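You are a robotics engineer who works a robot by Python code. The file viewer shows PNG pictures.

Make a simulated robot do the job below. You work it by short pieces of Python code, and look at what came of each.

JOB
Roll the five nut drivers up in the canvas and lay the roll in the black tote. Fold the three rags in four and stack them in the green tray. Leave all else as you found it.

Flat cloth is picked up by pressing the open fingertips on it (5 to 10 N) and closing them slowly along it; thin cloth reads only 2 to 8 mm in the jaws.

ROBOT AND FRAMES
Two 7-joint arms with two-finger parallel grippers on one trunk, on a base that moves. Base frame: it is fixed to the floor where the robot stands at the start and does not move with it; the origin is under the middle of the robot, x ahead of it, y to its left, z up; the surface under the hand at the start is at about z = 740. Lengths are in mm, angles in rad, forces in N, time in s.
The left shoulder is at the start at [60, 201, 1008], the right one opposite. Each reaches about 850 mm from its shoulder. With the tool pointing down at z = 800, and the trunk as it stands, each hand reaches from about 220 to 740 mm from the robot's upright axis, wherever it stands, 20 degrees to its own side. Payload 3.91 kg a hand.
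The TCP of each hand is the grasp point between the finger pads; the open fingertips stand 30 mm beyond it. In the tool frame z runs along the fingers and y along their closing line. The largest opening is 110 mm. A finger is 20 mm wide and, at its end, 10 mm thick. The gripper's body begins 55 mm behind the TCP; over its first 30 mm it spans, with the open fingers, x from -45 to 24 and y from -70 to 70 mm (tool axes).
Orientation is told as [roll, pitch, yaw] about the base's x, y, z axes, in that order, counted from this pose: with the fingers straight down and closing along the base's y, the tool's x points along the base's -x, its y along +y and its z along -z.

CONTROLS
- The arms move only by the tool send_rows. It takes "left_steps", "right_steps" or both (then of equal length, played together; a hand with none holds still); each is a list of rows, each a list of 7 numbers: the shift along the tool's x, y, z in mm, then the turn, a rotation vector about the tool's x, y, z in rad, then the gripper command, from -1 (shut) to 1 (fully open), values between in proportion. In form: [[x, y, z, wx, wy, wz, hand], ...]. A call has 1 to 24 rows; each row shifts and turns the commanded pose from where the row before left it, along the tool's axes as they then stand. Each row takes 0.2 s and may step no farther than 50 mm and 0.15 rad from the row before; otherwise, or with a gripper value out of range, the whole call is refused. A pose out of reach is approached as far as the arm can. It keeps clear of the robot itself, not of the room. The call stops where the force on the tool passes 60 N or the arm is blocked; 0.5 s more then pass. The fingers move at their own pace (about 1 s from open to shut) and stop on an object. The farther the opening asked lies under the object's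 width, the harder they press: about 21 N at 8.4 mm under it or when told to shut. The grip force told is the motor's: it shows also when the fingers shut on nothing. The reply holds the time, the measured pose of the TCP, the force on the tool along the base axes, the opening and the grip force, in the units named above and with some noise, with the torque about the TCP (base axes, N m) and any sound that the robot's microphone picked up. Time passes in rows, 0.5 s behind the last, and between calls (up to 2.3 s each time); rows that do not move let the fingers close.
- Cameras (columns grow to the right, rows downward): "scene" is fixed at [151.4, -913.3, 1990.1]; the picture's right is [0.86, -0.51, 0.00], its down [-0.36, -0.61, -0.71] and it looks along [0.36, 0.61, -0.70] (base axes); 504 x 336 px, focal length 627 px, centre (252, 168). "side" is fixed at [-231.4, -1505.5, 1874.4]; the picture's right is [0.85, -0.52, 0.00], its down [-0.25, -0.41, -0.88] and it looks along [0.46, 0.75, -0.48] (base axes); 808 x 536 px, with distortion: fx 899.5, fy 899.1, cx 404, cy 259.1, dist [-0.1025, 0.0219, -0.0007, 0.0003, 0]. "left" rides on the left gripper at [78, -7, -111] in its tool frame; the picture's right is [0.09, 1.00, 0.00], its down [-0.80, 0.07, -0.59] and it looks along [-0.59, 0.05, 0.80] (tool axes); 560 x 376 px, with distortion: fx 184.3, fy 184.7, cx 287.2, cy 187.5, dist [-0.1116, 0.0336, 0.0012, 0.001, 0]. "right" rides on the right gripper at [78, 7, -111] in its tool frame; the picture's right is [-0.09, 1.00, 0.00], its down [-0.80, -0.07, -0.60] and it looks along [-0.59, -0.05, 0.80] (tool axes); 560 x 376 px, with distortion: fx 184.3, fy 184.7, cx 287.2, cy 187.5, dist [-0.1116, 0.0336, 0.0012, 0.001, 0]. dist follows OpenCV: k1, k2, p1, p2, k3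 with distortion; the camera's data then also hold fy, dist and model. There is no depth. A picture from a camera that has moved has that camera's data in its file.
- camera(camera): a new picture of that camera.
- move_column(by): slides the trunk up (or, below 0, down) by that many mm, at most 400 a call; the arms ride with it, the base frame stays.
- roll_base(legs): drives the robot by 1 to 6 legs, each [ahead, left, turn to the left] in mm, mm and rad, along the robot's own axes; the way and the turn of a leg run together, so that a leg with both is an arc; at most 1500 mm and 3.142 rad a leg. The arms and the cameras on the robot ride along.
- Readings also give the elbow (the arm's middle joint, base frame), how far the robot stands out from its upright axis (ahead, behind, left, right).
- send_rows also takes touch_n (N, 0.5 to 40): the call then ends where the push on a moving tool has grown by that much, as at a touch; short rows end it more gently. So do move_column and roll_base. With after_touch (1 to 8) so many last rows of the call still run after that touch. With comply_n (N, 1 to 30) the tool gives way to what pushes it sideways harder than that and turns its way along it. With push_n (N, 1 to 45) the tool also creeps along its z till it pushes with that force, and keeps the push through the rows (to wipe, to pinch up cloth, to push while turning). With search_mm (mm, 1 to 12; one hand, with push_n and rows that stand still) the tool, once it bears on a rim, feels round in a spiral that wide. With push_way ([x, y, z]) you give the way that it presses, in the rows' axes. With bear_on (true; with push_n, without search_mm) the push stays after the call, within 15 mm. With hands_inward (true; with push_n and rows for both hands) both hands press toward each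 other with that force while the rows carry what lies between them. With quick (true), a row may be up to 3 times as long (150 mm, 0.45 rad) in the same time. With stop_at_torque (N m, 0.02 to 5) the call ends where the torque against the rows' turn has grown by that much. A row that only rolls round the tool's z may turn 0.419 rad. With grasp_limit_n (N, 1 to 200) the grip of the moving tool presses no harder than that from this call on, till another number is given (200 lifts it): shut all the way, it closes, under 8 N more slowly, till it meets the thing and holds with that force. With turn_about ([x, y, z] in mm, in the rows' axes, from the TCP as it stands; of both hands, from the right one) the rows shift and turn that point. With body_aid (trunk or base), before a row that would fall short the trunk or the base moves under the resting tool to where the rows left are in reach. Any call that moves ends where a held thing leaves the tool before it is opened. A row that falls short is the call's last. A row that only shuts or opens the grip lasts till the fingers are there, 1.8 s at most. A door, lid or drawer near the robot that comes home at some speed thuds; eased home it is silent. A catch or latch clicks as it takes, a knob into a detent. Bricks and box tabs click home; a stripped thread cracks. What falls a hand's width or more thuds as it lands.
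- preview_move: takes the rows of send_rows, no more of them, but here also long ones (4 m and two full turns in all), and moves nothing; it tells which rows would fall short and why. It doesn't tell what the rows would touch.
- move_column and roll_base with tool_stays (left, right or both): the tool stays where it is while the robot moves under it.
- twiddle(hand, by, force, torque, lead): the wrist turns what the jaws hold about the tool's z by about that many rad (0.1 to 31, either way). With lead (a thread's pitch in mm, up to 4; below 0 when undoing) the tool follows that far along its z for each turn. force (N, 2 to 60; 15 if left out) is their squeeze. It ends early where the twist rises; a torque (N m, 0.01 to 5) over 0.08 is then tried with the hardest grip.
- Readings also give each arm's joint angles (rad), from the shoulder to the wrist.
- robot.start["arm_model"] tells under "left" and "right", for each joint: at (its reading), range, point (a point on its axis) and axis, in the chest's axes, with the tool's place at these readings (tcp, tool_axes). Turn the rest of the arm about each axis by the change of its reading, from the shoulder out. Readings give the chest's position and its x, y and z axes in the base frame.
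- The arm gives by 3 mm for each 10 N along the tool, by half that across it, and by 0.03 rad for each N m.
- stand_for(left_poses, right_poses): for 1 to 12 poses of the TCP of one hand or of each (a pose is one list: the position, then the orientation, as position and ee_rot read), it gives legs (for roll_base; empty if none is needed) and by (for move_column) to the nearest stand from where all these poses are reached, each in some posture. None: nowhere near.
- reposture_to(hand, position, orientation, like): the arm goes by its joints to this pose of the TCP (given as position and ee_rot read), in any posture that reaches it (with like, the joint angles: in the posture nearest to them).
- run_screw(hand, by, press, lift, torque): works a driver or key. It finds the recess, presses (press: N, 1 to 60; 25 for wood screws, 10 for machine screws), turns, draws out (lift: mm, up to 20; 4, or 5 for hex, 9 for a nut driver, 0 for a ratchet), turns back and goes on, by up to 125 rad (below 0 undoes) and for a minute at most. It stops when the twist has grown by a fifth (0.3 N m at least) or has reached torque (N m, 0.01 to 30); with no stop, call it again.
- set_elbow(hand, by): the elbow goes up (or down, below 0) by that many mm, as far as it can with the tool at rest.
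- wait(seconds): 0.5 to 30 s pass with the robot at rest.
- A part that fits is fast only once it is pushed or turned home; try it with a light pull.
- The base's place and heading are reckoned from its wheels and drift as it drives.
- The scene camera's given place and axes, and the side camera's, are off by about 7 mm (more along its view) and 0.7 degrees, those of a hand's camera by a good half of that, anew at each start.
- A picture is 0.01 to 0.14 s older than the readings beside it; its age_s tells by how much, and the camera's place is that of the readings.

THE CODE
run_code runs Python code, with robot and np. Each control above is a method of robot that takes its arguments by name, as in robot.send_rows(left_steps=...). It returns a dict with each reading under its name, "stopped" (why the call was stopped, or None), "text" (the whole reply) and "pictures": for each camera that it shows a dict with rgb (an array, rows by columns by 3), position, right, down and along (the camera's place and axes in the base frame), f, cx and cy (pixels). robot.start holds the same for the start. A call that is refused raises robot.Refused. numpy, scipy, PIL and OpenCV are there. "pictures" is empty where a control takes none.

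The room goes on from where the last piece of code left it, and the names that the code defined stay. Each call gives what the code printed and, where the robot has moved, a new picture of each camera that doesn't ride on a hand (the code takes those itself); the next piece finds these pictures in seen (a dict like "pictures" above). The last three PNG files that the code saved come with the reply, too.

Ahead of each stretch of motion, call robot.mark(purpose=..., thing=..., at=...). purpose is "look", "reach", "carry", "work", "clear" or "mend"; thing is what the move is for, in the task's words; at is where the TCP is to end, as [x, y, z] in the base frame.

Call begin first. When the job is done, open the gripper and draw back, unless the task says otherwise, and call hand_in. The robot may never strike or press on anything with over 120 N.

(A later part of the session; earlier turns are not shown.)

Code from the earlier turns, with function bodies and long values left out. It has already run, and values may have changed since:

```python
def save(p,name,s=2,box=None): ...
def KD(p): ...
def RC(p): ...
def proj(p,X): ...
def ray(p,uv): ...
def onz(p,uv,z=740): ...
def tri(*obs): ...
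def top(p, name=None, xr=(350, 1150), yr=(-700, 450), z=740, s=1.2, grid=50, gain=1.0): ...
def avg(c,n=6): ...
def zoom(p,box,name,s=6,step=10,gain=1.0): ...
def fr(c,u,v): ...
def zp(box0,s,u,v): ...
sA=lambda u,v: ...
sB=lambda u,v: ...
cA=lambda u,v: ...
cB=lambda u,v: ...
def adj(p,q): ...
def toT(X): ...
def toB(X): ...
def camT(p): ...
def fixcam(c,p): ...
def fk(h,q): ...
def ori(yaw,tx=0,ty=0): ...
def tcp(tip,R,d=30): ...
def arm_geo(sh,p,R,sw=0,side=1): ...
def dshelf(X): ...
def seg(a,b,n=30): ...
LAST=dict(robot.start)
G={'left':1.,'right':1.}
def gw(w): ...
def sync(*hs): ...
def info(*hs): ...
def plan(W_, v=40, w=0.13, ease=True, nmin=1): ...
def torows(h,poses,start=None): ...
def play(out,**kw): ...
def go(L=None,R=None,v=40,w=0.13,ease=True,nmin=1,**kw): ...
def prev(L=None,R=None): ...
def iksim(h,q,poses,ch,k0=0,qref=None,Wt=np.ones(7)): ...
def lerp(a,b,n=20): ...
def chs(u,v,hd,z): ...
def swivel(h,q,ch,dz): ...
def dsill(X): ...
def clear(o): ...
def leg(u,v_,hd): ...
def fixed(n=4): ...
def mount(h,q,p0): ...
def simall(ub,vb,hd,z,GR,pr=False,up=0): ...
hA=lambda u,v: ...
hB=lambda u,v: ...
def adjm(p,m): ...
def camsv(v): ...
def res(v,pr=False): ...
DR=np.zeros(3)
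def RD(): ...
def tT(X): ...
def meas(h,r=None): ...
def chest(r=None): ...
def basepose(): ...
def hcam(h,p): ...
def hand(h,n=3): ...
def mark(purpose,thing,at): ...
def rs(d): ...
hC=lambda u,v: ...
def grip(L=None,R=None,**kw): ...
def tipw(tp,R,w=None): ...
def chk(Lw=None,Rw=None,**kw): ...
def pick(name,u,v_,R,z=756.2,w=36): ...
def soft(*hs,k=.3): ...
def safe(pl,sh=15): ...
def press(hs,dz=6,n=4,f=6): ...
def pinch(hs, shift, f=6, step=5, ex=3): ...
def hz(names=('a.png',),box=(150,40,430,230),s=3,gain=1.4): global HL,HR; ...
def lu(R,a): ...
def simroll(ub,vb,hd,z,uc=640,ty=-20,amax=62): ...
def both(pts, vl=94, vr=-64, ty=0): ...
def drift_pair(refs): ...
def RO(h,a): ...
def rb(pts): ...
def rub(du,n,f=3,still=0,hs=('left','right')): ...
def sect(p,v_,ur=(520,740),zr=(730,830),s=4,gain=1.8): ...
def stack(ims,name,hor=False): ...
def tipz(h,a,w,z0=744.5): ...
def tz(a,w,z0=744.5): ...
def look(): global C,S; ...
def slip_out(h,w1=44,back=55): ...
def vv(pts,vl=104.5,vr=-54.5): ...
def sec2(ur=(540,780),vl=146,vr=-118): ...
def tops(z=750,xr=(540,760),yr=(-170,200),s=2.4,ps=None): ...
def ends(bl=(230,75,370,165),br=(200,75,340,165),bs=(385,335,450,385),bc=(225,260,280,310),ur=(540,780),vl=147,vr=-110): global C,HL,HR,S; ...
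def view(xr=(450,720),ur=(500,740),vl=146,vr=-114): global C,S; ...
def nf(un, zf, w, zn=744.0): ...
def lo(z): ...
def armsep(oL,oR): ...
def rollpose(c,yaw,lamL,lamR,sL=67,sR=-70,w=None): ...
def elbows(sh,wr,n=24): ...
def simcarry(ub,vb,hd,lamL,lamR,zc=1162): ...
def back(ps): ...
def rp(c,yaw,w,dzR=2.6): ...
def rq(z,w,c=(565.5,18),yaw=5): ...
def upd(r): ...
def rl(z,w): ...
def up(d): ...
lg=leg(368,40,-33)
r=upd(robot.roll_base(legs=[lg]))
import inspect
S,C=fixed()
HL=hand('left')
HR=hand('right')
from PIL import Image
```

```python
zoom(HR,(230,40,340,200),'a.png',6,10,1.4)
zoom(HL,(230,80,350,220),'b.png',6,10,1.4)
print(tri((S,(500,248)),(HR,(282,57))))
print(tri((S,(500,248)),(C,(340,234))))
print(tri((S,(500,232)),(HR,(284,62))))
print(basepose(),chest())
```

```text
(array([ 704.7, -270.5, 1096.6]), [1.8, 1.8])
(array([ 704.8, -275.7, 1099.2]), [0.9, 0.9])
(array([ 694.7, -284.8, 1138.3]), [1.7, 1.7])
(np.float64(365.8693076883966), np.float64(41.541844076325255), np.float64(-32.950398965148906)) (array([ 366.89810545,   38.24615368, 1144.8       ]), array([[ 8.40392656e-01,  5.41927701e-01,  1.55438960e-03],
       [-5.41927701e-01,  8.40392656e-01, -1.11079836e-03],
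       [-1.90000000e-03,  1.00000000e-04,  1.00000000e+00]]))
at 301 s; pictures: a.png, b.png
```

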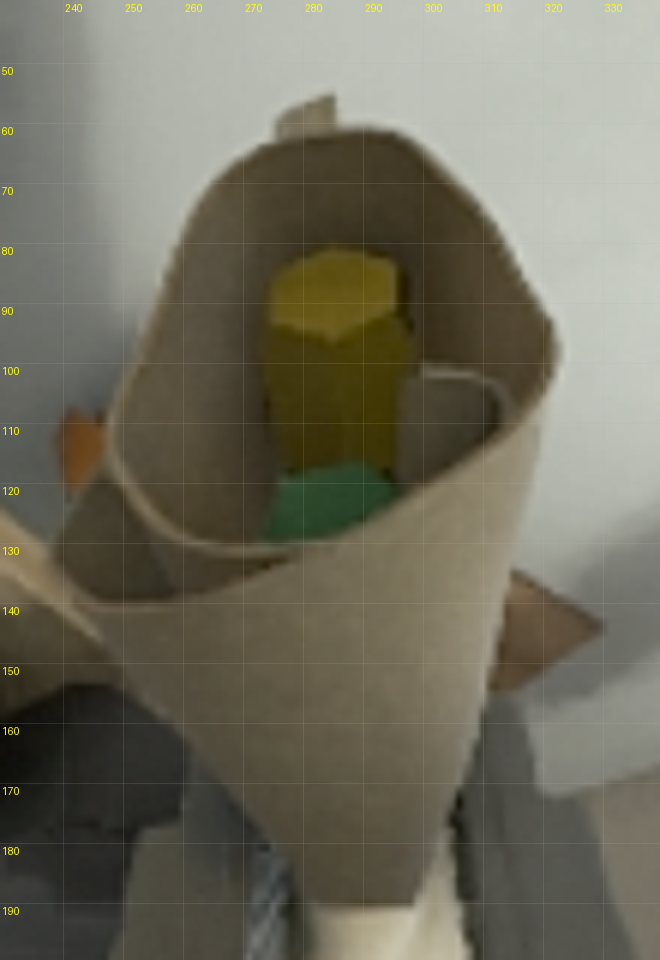

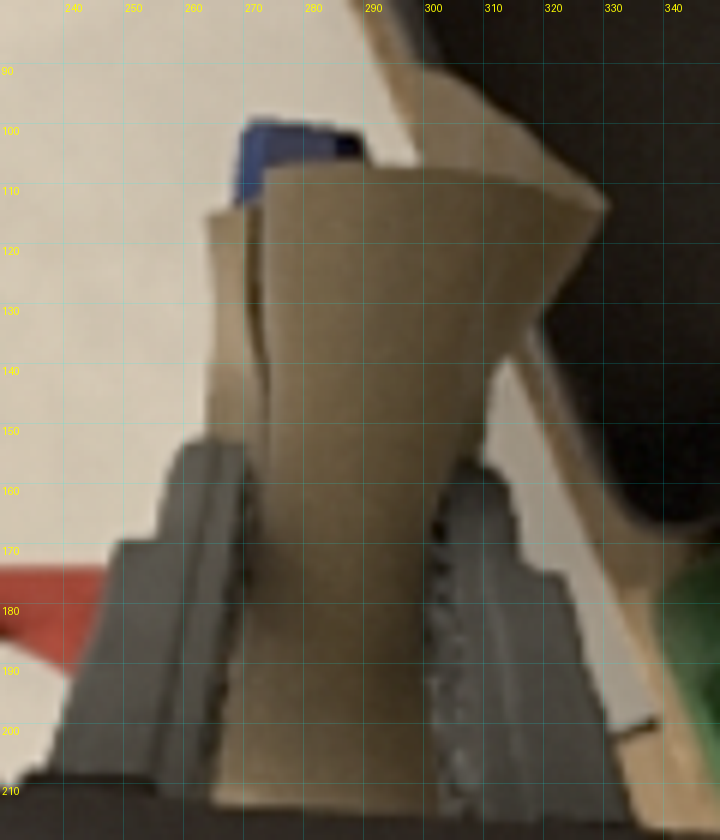

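```python
c0=np.array([761,-167,1172.]);c1=np.array([996,-66,1198.])
wps=[]
for s_,z_,yw in ((.12,1194,-38),(.3,1201,-52),(.55,1201,-72),(.8,1200,-88),(1,1196,-90)):
    c=c0+(c1-c0)*s_;c[2]=z_;wps.append(rp(c,yw,None))
L=[w[0] for w in wps];R=[w[1] for w in wps]
pl=plan({'left':L,'right':R},v=22,w=.07)
print(len(pl['left']))
for h in pl:
    print(h,clear(iksim(h,LAST[h+'_joint angles'],[(a,b) for a,b,_ in pl[h]],chest())))
print(prev(L,R))
```

```text
19
left {'shelf': 218, 'elbv': 166, 'sill': 264, 'err': 0, 'elb': [796.0, 131.0, 1342.0], 'q': [0.14, 0.85, 0.68, 0.6, -0.97, 1.72, -2.45]}
right {'shelf': 304, 'elbv': -172, 'sill': 579, 'err': 0, 'elb': [526.0, -172.0, 1402.0], 'q': [-0.79, 0.93, 0.12, 0.91, -0.49, 1.15, 0.38]}
every row is in reach
{'stopped': None, 'text': 'every row is in reach', 'every row is in reach': '', 'pictures': {}}
at 301 s; pictures: scene, side
```

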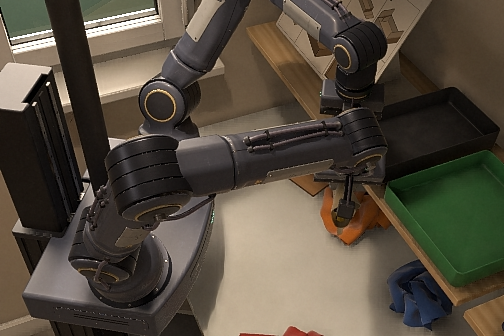

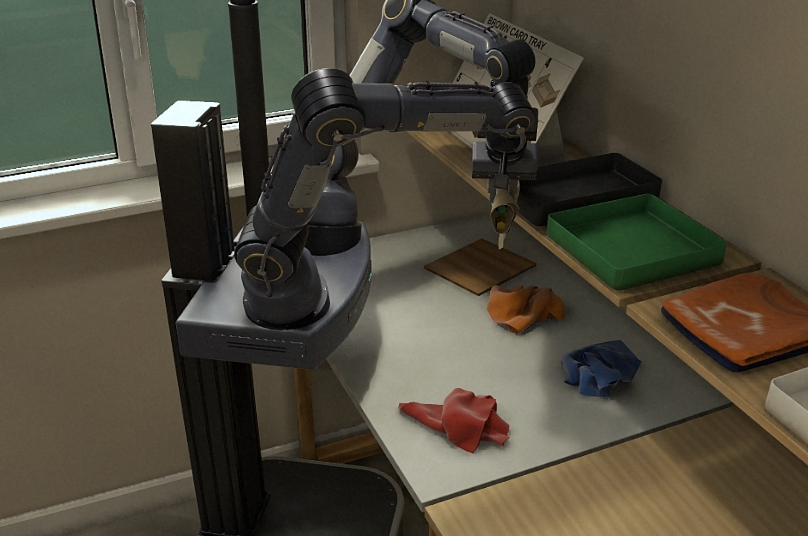

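```python
zoom(S,(500,20,620,180),'a.png',5,10,1.3)
zoom(C,(330,0,460,120),'b.png',6,10,1.3)
for z in (1060,1100,1150,1200,1250,1300,1350):
    print(z,onz(S,np.array([[583,57.]]),z).round(),onz(C,np.array([[432,0.]]),z).round(),onz(C,np.array([[380,83.]]),z).round(),onz(S,np.array([[538,140.]]),z).round())
```

```text
1060 [[1600.  796. 1060.]] [[1389.  404. 1060.]] [[1044.  126. 1060.]] [[1097.  239. 1060.]]
1100 [[1520.  682. 1100.]] [[1341.  349. 1100.]] [[1011.   83. 1100.]] [[1042.  152. 1100.]]
1150 [[1421.  540. 1150.]] [[1281.  280. 1150.]] [[ 969.   29. 1150.]] [[ 973.   44. 1150.]]
1200 [[1321.  398. 1200.]] [[1221.  211. 1200.]] [[ 928.  -25. 1200.]] [[ 904.  -64. 1200.]]
1250 [[1221.  256. 1250.]] [[1161.  142. 1250.]] [[ 886.  -79. 1250.]] [[ 835. -171. 1250.]]
1300 [[1121.  114. 1300.]] [[1101.   73. 1300.]] [[ 844. -133. 1300.]] [[ 766. -279. 1300.]]
1350 [[1021.  -28. 1350.]] [[1040.    4. 1350.]] [[ 803. -187. 1350.]] [[ 697. -387. 1350.]]
at 301 s; pictures: a.png, b.png
```

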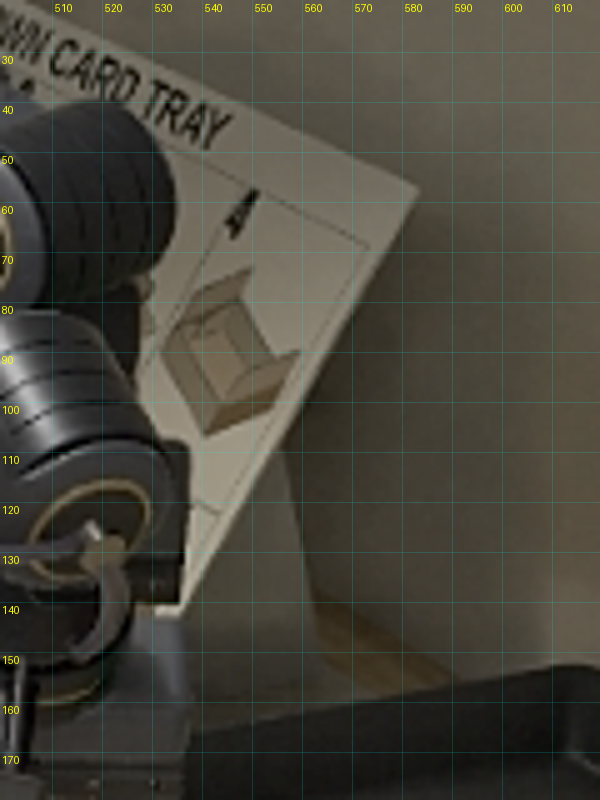

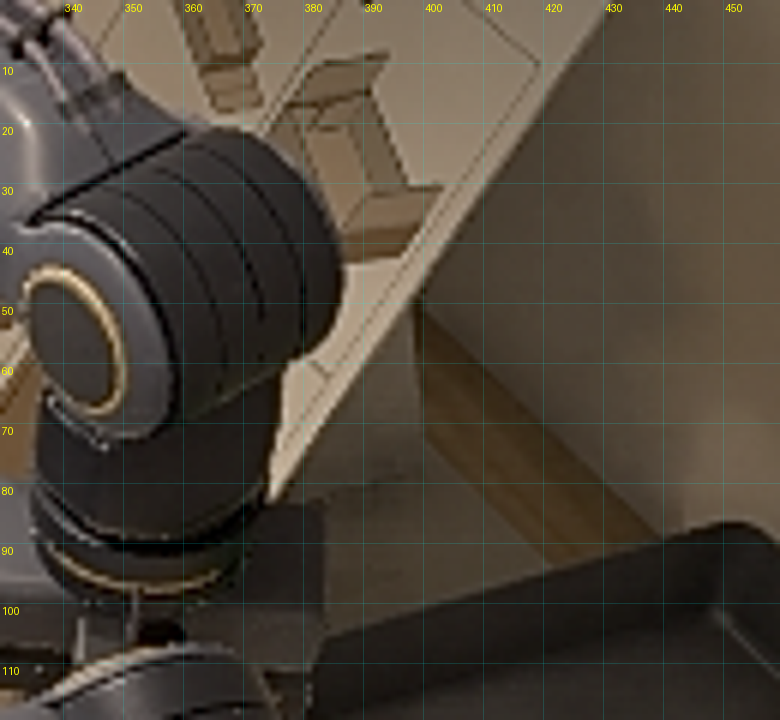

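```python
mark('carry','roll of nut drivers',L[-1][0])
play(pl);info()
S,C=fixed(); HL=hand('left'); HR=hand('right')
stack([HL['rgb'],HR['rgb']],'a.png',True)
zoom(S,(500,90,700,260),'b.png',5,10,1.4)
```

```text
left tcp [1057.5  -67.1 1226.6] tip [1062.7  -67.  1197.1] err [-0.3 -1.1  1.1] 0.3 F [ 0.7 -0.5 -1.1] w 25.3 gf 11.5 elb [ 791.  130. 1347.] q [ 0.12  0.84  0.64  0.61 -0.94  1.71 -2.44]
right tcp [ 912.5  -66.2 1225.6] tip [ 926.1  -66.3 1198.9] err [ 0.1 -0.2  0.3] 0.1 F [-0.2  0.6 -0.5] w 22.0 gf 13.4 elb [ 522. -172. 1405.] q [-0.8   0.91  0.12  0.92 -0.48  1.14  0.38]
t 305.9 stopped None {}
at 306 s; pictures: scene, side, a.png, b.png
```

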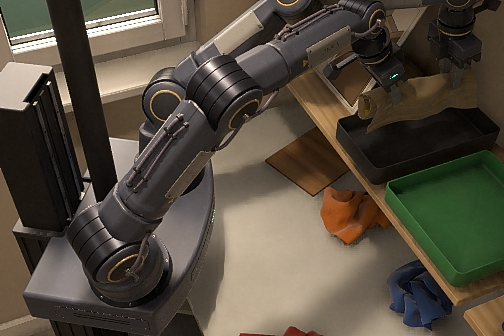

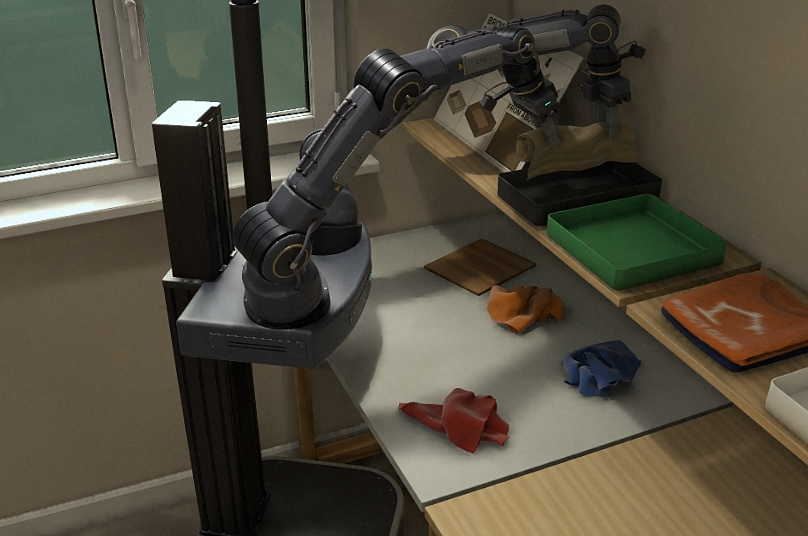

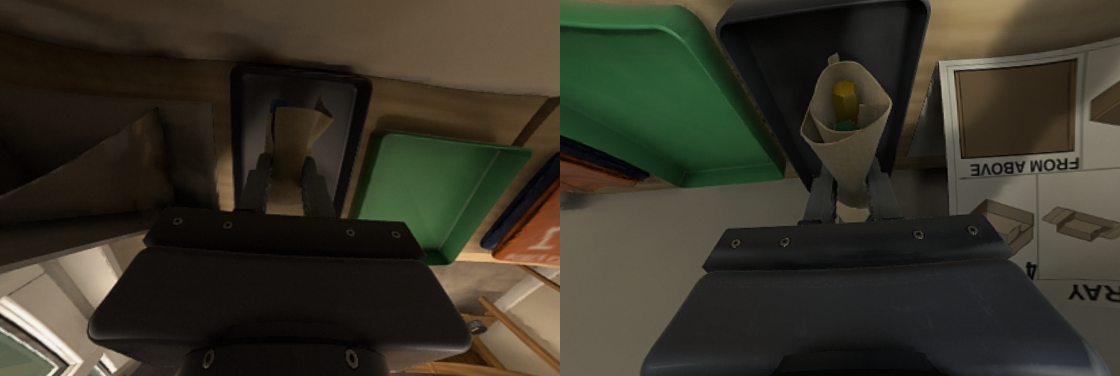

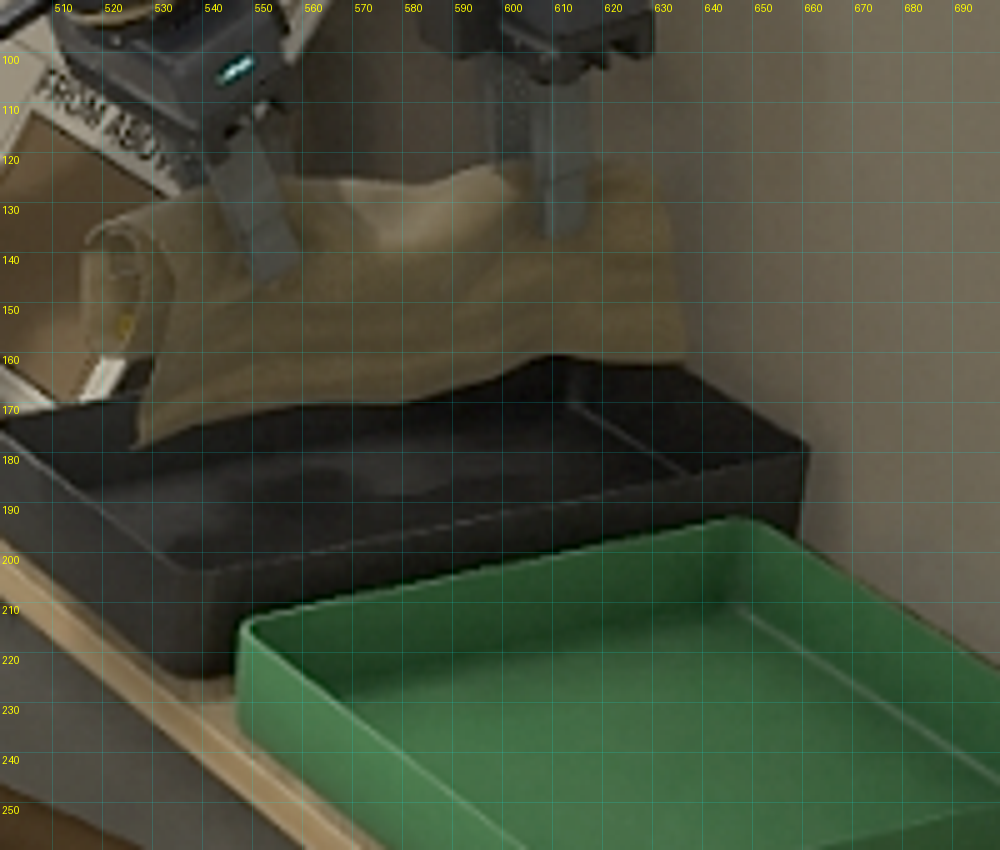

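```python
print(tri((S,(636.5,162)),(HL,(321,98))),tri((S,(526,179)),(HR,(277,53))),tri((S,(517,158)),(HR,(287,61))))
tops(1111,(800,1180),(-200,40),1.8,ps=(HL,HR))
zoom(C,(330,60,500,170),'a.png',6,10,1.4)
```

```text
(array([1123.6, -104.3, 1130.2]), [4.5, 4.5]) (array([ 874.7,  -70.8, 1120.7]), [2.2, 2.2]) (array([ 856.6,  -62.5, 1167.7]), [1.0, 1.0])
at 306 s; pictures: b.png, a.png
```

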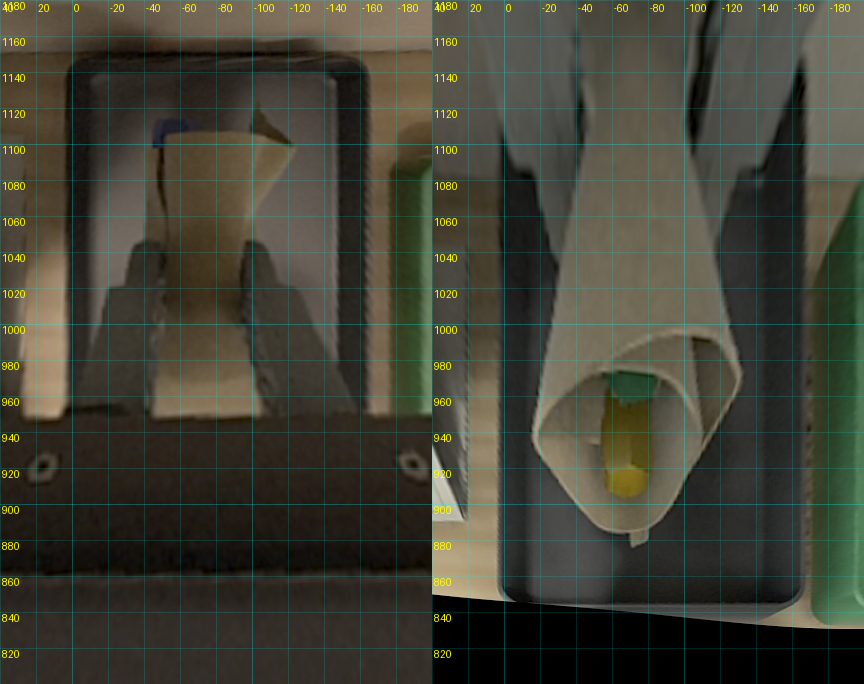

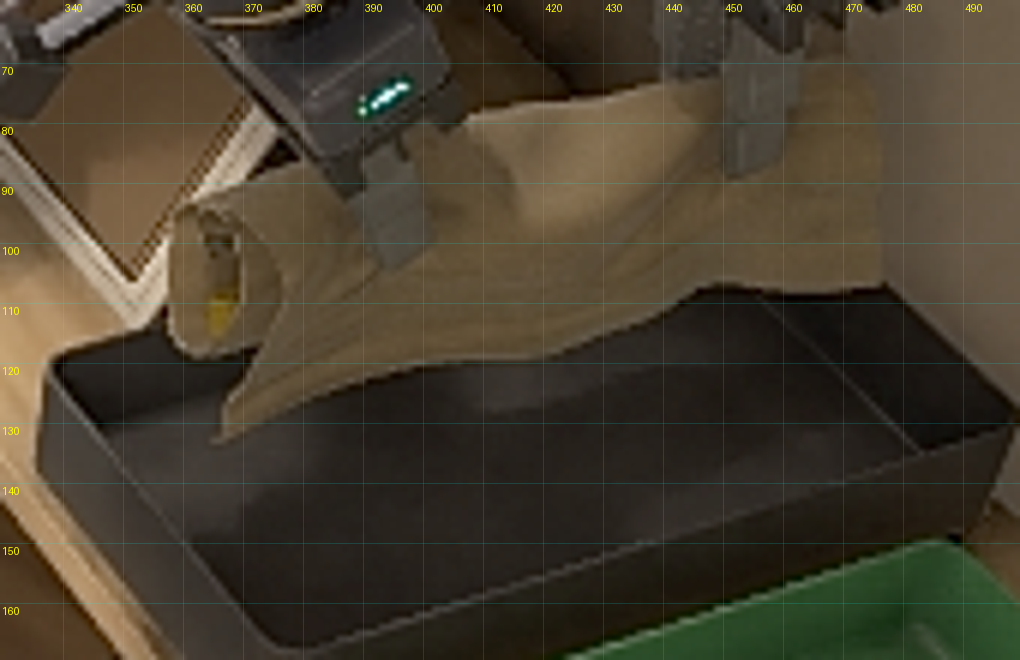

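```python
wps=[rp([1001,-54,1146],-90,None),rp([1001,-80,1117],-90,None),rp([1001,-106,1098],-90,None)]
L=[w[0] for w in wps];R=[w[1] for w in wps]
pl=plan({'left':L,'right':R},v=[18,12,10],w=.07);safe(pl)
mark('carry','roll of nut drivers',L[-1][0])
play(pl);info()
S,C=fixed(); HL=hand('left'); HR=hand('right')
stack([HL['rgb'],HR['rgb']],'a.png',True)
zoom(C,(330,60,500,190),'b.png',6,10,1.4)
```

```text
left 11 {'shelf': 187, 'elbv': 159, 'sill': 263, 'err': 0, 'elb': [814.0, 121.0, 1313.0], 'q': [0.16, 0.95, 0.62, 0.76, -0.96, 1.5, -2.32]}
right 11 {'shelf': 206, 'elbv': -166, 'sill': 579, 'err': 0, 'elb': [537.0, -197.0, 1391.0], 'q': [-0.69, 0.94, 0.09, 1.15, -0.52, 0.86, 0.39]}
left tcp [1062.6 -106.3 1128.4] tip [1067.8 -106.1 1098.8] err [-0.2 -0.3  0.9] 0.3 F [ 0.7 -0.3 -0.6] w 25.3 gf 11.5 elb [ 812.  123. 1314.] q [ 0.17  0.95  0.65  0.76 -0.98  1.52 -2.31]
right tcp [ 917.6 -105.9 1127.8] tip [ 931.2 -105.9 1101.1] err [0.2 0.1 0.5] 0.1 F [-0.7  1.  -0.1] w 22.2 gf 13.5 elb [ 533. -197. 1393.] q [-0.69  0.94  0.08  1.16 -0.51  0.86  0.39]
t 308.7 stopped None {}
at 309 s; pictures: scene, side, a.png, b.png
```

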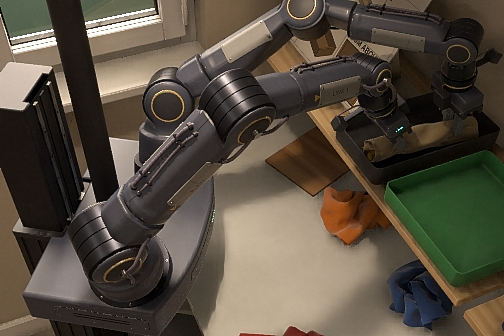

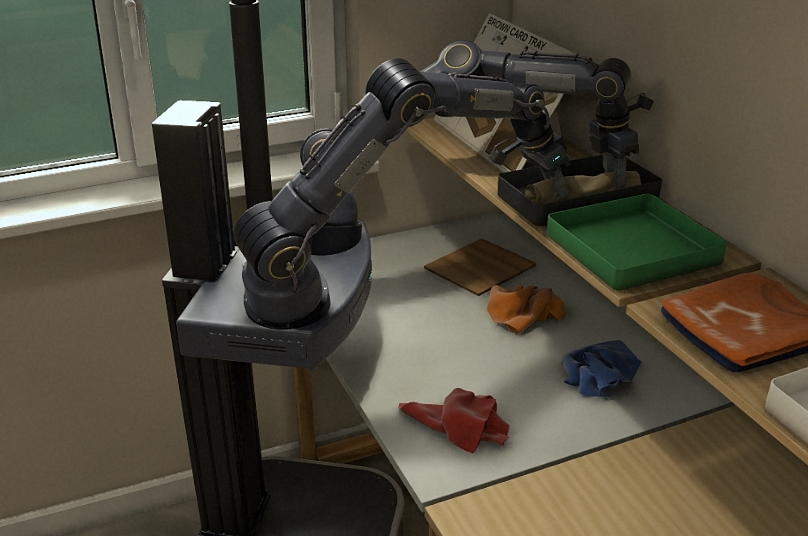

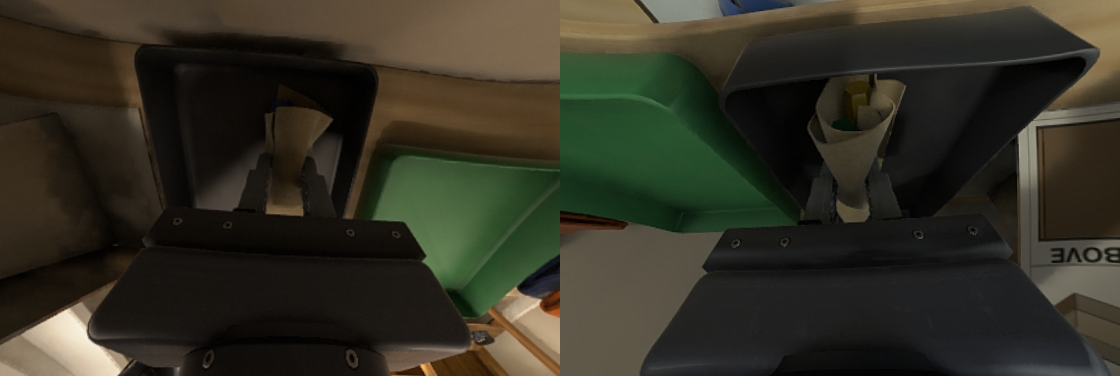

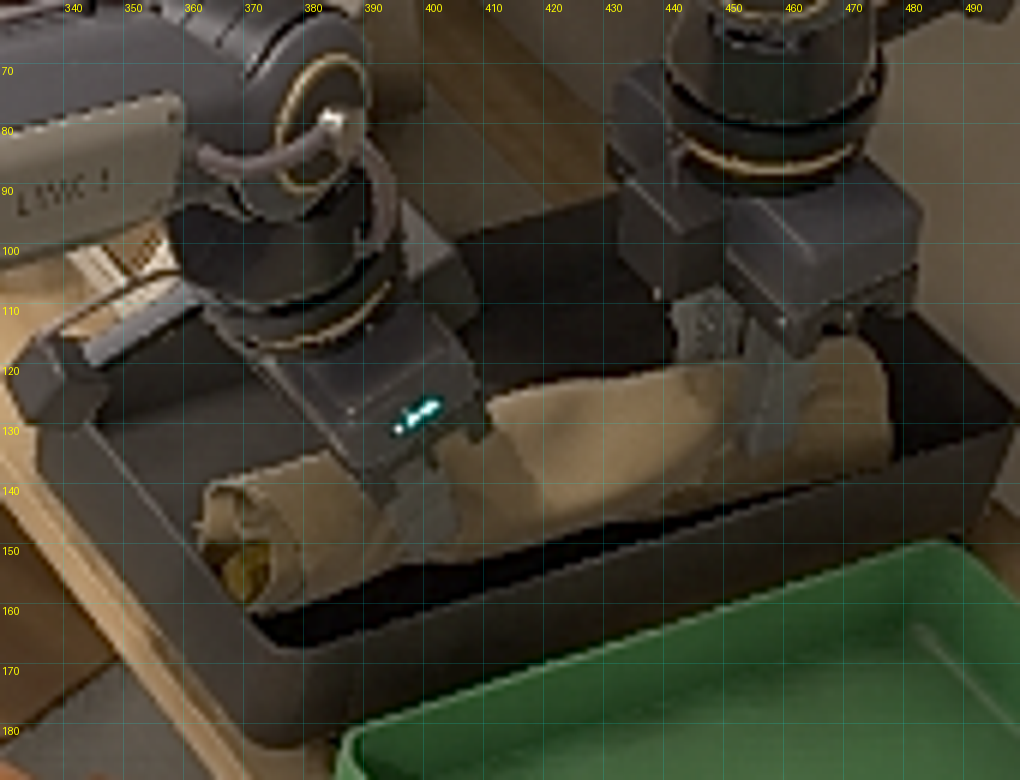

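```python
wps=[rp([1001,-92,1084],-90,None)]
L=[w[0] for w in wps];R=[w[1] for w in wps]
mark('carry','roll of nut drivers',L[-1][0])
go(L,R,v=6,ease=False);info()
G['left']=gw(27);G['right']=gw(25)
wps=[rp([1001,-89,1078],-90,36),rp([1001,-86,1076],-90,52),rp([1001,-84,1078],-90,72)]
L=[w[0] for w in wps];R=[w[1] for w in wps]
mark('clear','roll of nut drivers',L[-1][0])
go(L,R,v=2.2,ease=False);info()
S,C=fixed(); HL=hand('left'); HR=hand('right')
stack([HL['rgb'],HR['rgb']],'a.png',True)
zoom(C,(330,60,500,190),'b.png',6,10,1.4)
```

```text
SHORT ['left', 'right'] t: 310.0
left_position: [1039.3, -231.5, 1123.2]
left_ee_rot: [0.016, 0.183, 3.016]
left_force: [1.8, -3.9, 14.7]
left_ft_torque: [-0.33, 0.07, 0.04]
left_width: 25.7
left_finger_force: 12.3
left_joint angles: [0.222, 0.918, 0.656, 0.845, -0.972, 1.459, -2.3]
left_elbow: [823.0, 34.0, 1319.0]
right_position: [896.0, -213.7, 1120.7]
right_ee_rot: [-0.005, -0.483, -0.129]
right_force: [-1.1, -4.7, 12.5]
right_ft_torque: [-0.07, -0.03, 0.0]
right_width: 22.4
right_finger_force: 13.0
right_joint angles: [-0.719, 0.953, 0.065, 1.171, -0.525, 0.833, 0.429]
right_elbow: [507.0, -256.0, 1392.0]
left joints allow a turn about the tool's z of: [0.698, -5.585]
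right joints allow a turn about the tool's z of: [3.316, -3.665]
trunk travel left (down, up): [-589.0, 1.0]
robot x, y, heading: [367.0, -7.0, -0.705]
stands out: [720.0, 290.0, 400.0, 300.0]
chest position: [367.0, -10.3, 1145.5]
chest axes: [[0.7642, -0.645, -0.0014], [0.645, 0.7642, 0.0004], [0.0008, -0.0012, 1.0]]
stops so far: 1
left tcp [1061.2  -95.5 1123.2] tip [1066.7  -95.9 1093.7] err [0. 0. 0.] 0.0 F [ 2.3 -3.6 14.7] w 25.7 gf 12.3 elb [ 812.  140. 1319.] q [ 0.22  0.92  0.66  0.84 -0.97  1.46 -2.3 ]
right tcp [ 916.8  -96.1 1120.7] tip [ 930.8  -96.3 1094.1] err [0. 0. 0.] 0.0 F [-0.5 -4.8 12.5] w 22.4 gf 13.0 elb [ 536. -189. 1392.] q [-0.72  0.95  0.06  1.17 -0.52  0.83  0.43]
t 310.0 stopped None {}
SHORT ['left', 'right'] t: 312.4
left_position: [1043.8, -216.8, 1102.6]
left_ee_rot: [-0.002, 0.164, 3.012]
left_force: [-1.0, 0.3, 9.5]
left_ft_torque: [-0.22, 0.2, -0.04]
left_width: 71.5
left_finger_force: 0.0
left_joint angles: [0.257, 0.92, 0.646, 0.885, -0.967, 1.435, -2.307]
left_elbow: [827.0, 42.0, 1314.0]
right_position: [898.3, -197.6, 1101.2]
right_ee_rot: [-0.002, -0.466, -0.119]
right_force: [0.2, 0.4, 2.4]
right_ft_torque: [-0.03, 0.02, 0.01]
right_width: 71.7
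right_finger_force: 0.0
right_joint angles: [-0.733, 0.988, 0.063, 1.175, -0.525, 0.815, 0.445]
right_elbow: [516.0, -250.0, 1385.0]
left joints allow a turn about the tool's z of: [0.698, -5.585]
right joints allow a turn about the tool's z of: [3.316, -3.665]
trunk travel left (down, up): [-589.0, 1.0]
robot x, y, heading: [367.1, -6.7, -0.703]
stands out: [720.0, 290.0, 410.0, 300.0]
chest position: [368.2, -9.0, 1144.8]
chest axes: [[0.7647, -0.6444, -0.0016], [0.6444, 0.7647, -0.001], [0.0018, -0.0002, 1.0]]
stops so far: 1
left tcp [1063.8  -80.3 1102.6] tip [1068.7  -80.3 1073. ] err [0. 0. 0.] 0.0 F [-1.   0.2  9.5] w 71.5 gf 0.0 elb [ 815.  148. 1314.] q [ 0.26  0.92  0.65  0.88 -0.97  1.44 -2.31]
right tcp [ 917.1  -79.8 1101.2] tip [ 930.5  -79.8 1074.4] err [0. 0. 0.] 0.0 F [0.1 0.4 2.4] w 71.7 gf 0.0 elb [ 544. -181. 1385.] q [-0.73  0.99  0.06  1.18 -0.52  0.82  0.44]
t 312.4 stopped None {}
at 312 s; pictures: scene, side, a.png, b.png
```

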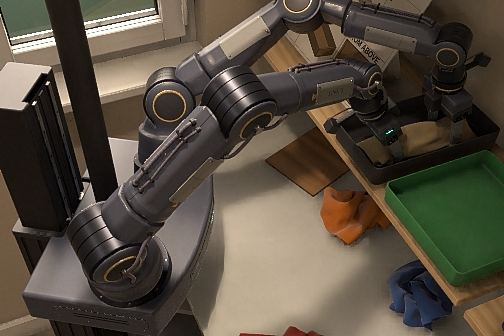

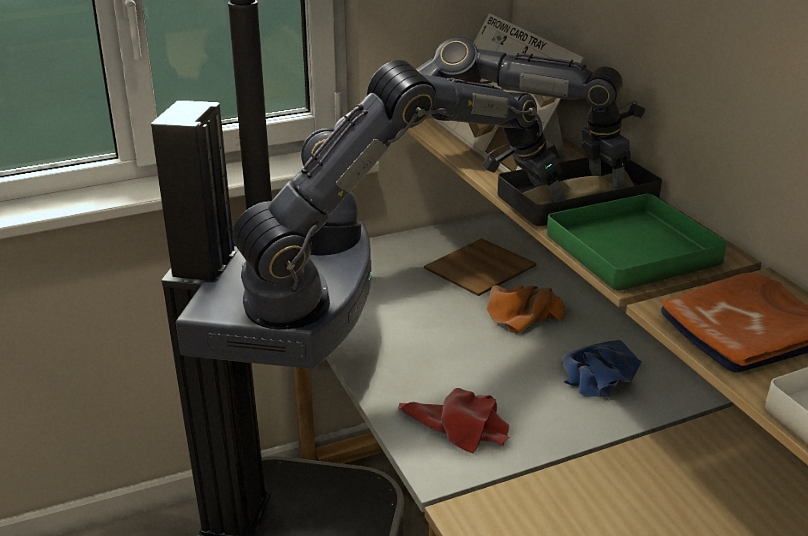

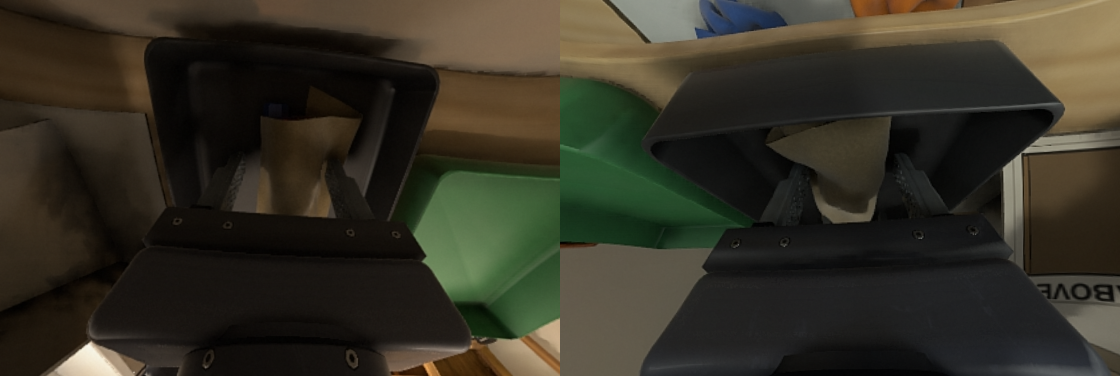

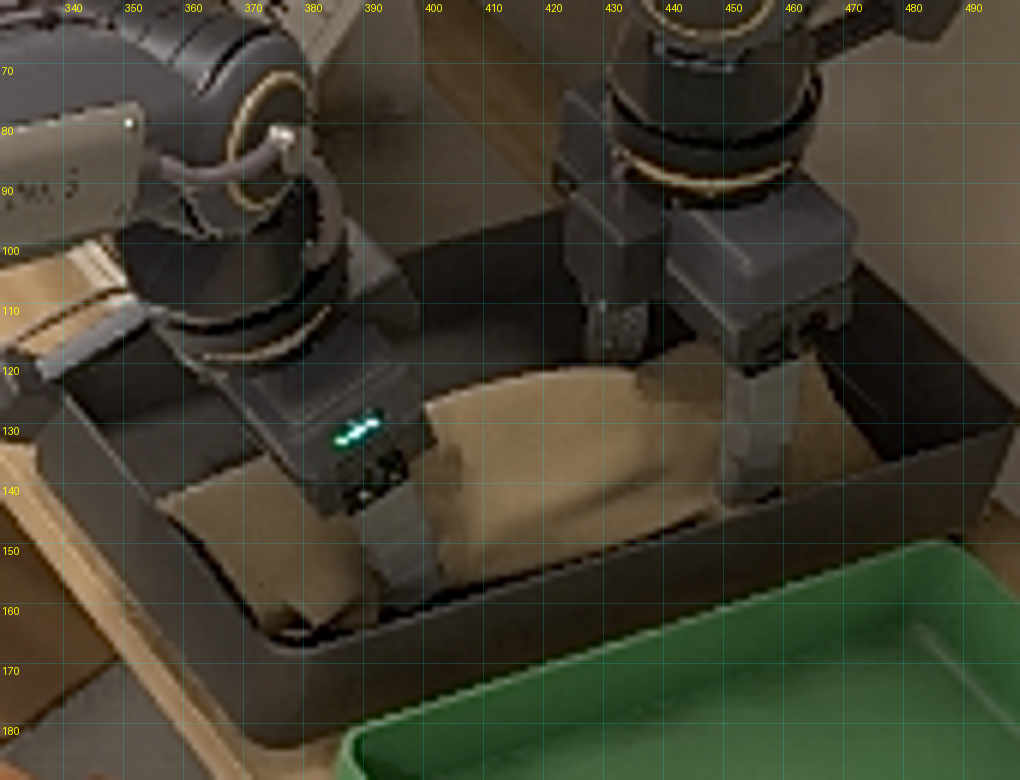

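```python
wps=[rp([1001,-83,1110],-90,74),rp([995,-83,1190],-90,74)]
L=[w[0] for w in wps];R=[w[1] for w in wps]
mark('clear','roll of nut drivers',L[-1][0])
go(L,R,v=[12,28]);info()
S,C=fixed(); HL=hand('left'); HR=hand('right')
zoom(HL,(200,40,400,220),'a.png',5,10,1.8)
zoom(HR,(170,0,400,220),'c.png',4,10,1.8)
zoom(C,(330,60,500,190),'b.png',6,10,1.4)
```

```text
left tcp [1056.4  -84.6 1216. ] tip [1061.6  -84.2 1186.5] err [-0.4 -1.6 -3.5] 0.8 F [ 0.4 -0.  -0.1] w 74.6 gf 0.1 elb [ 793.  116. 1340.] q [ 0.09  0.88  0.62  0.59 -0.95  1.71 -2.43]
right tcp [ 912.5  -83.4 1218. ] tip [ 925.9  -83.2 1191.2] err [ 1.1 -0.4 -1.3] 0.6 F [0.2 0.1 0.1] w 75.0 gf 0.0 elb [ 520. -183. 1406.] q [-0.77  0.9   0.11  0.96 -0.46  1.12  0.36]
t 315.0 stopped None {}
at 315 s; pictures: scene, side, a.png, c.png, b.png
```

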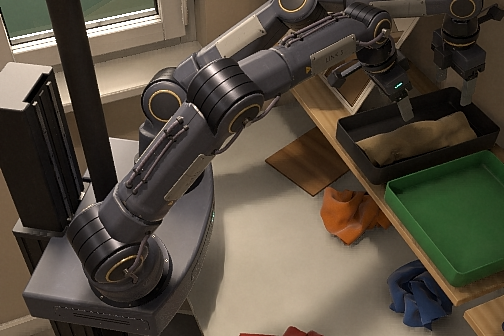

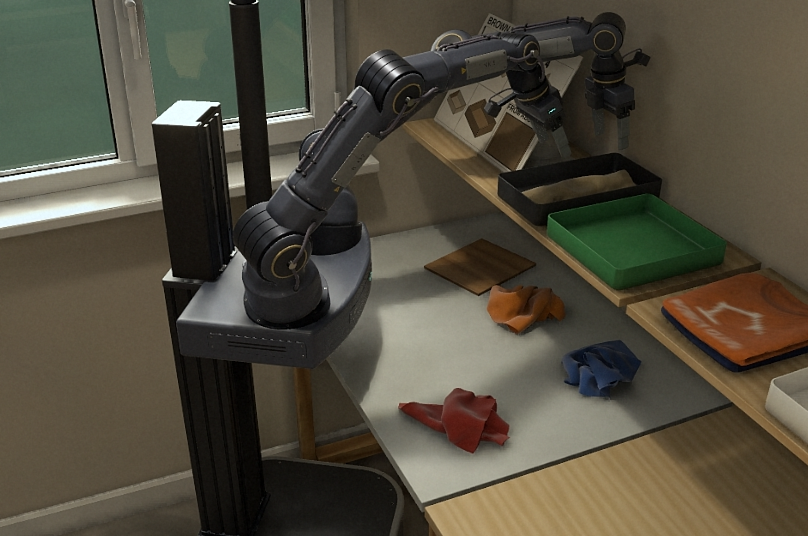

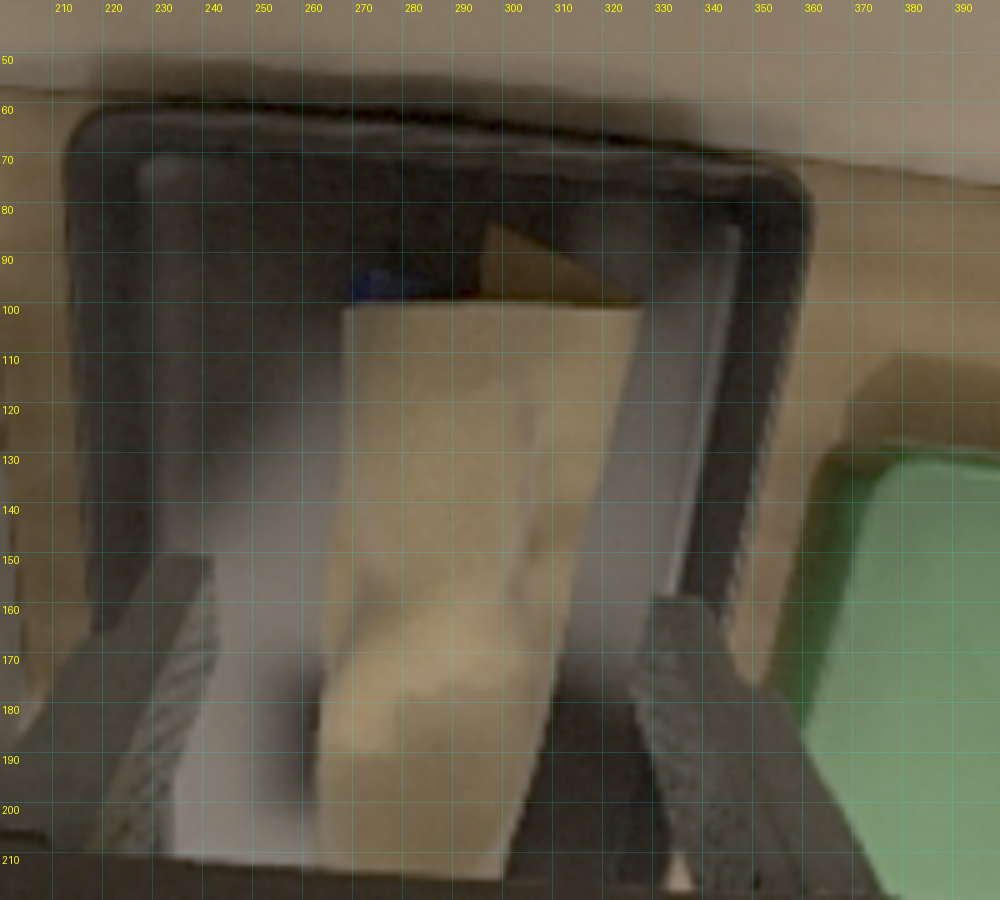

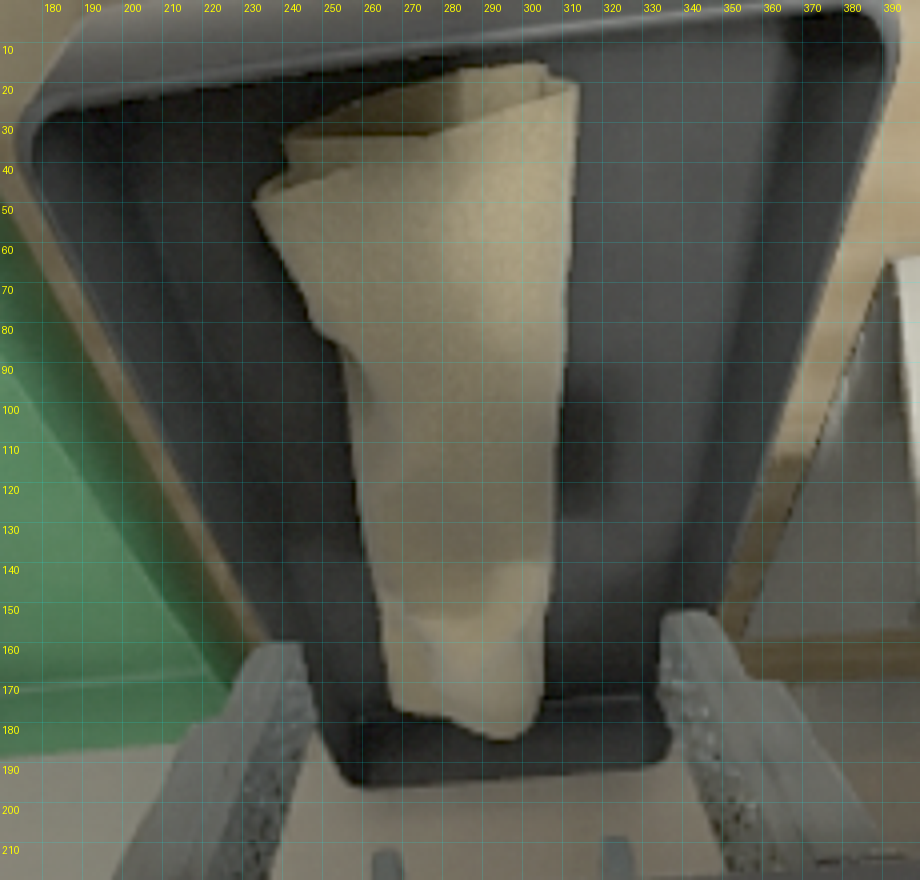

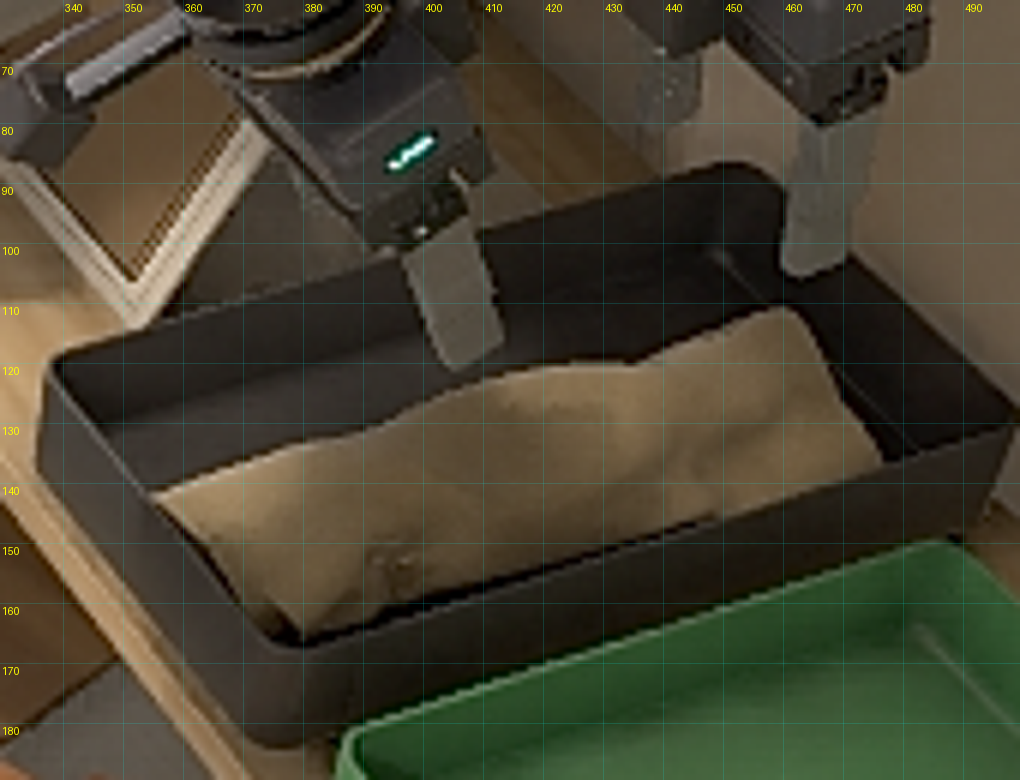

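```python
S=None
S,C=fixed()
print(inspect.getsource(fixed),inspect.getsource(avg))
zoom(S,(390,375,520,465),'a.png',8,10,1.4)
zoom(S,(475,270,655,410),'b.png',6,10,1.6)
zoom(C,(310,175,470,336),'c.png',6,10,1.6)
```

```text
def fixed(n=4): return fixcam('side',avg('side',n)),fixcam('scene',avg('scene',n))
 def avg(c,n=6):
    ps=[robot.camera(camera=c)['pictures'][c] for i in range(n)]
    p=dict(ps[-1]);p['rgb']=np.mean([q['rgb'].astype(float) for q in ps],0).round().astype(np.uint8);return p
at 315 s; pictures: a.png, b.png, c.png
```

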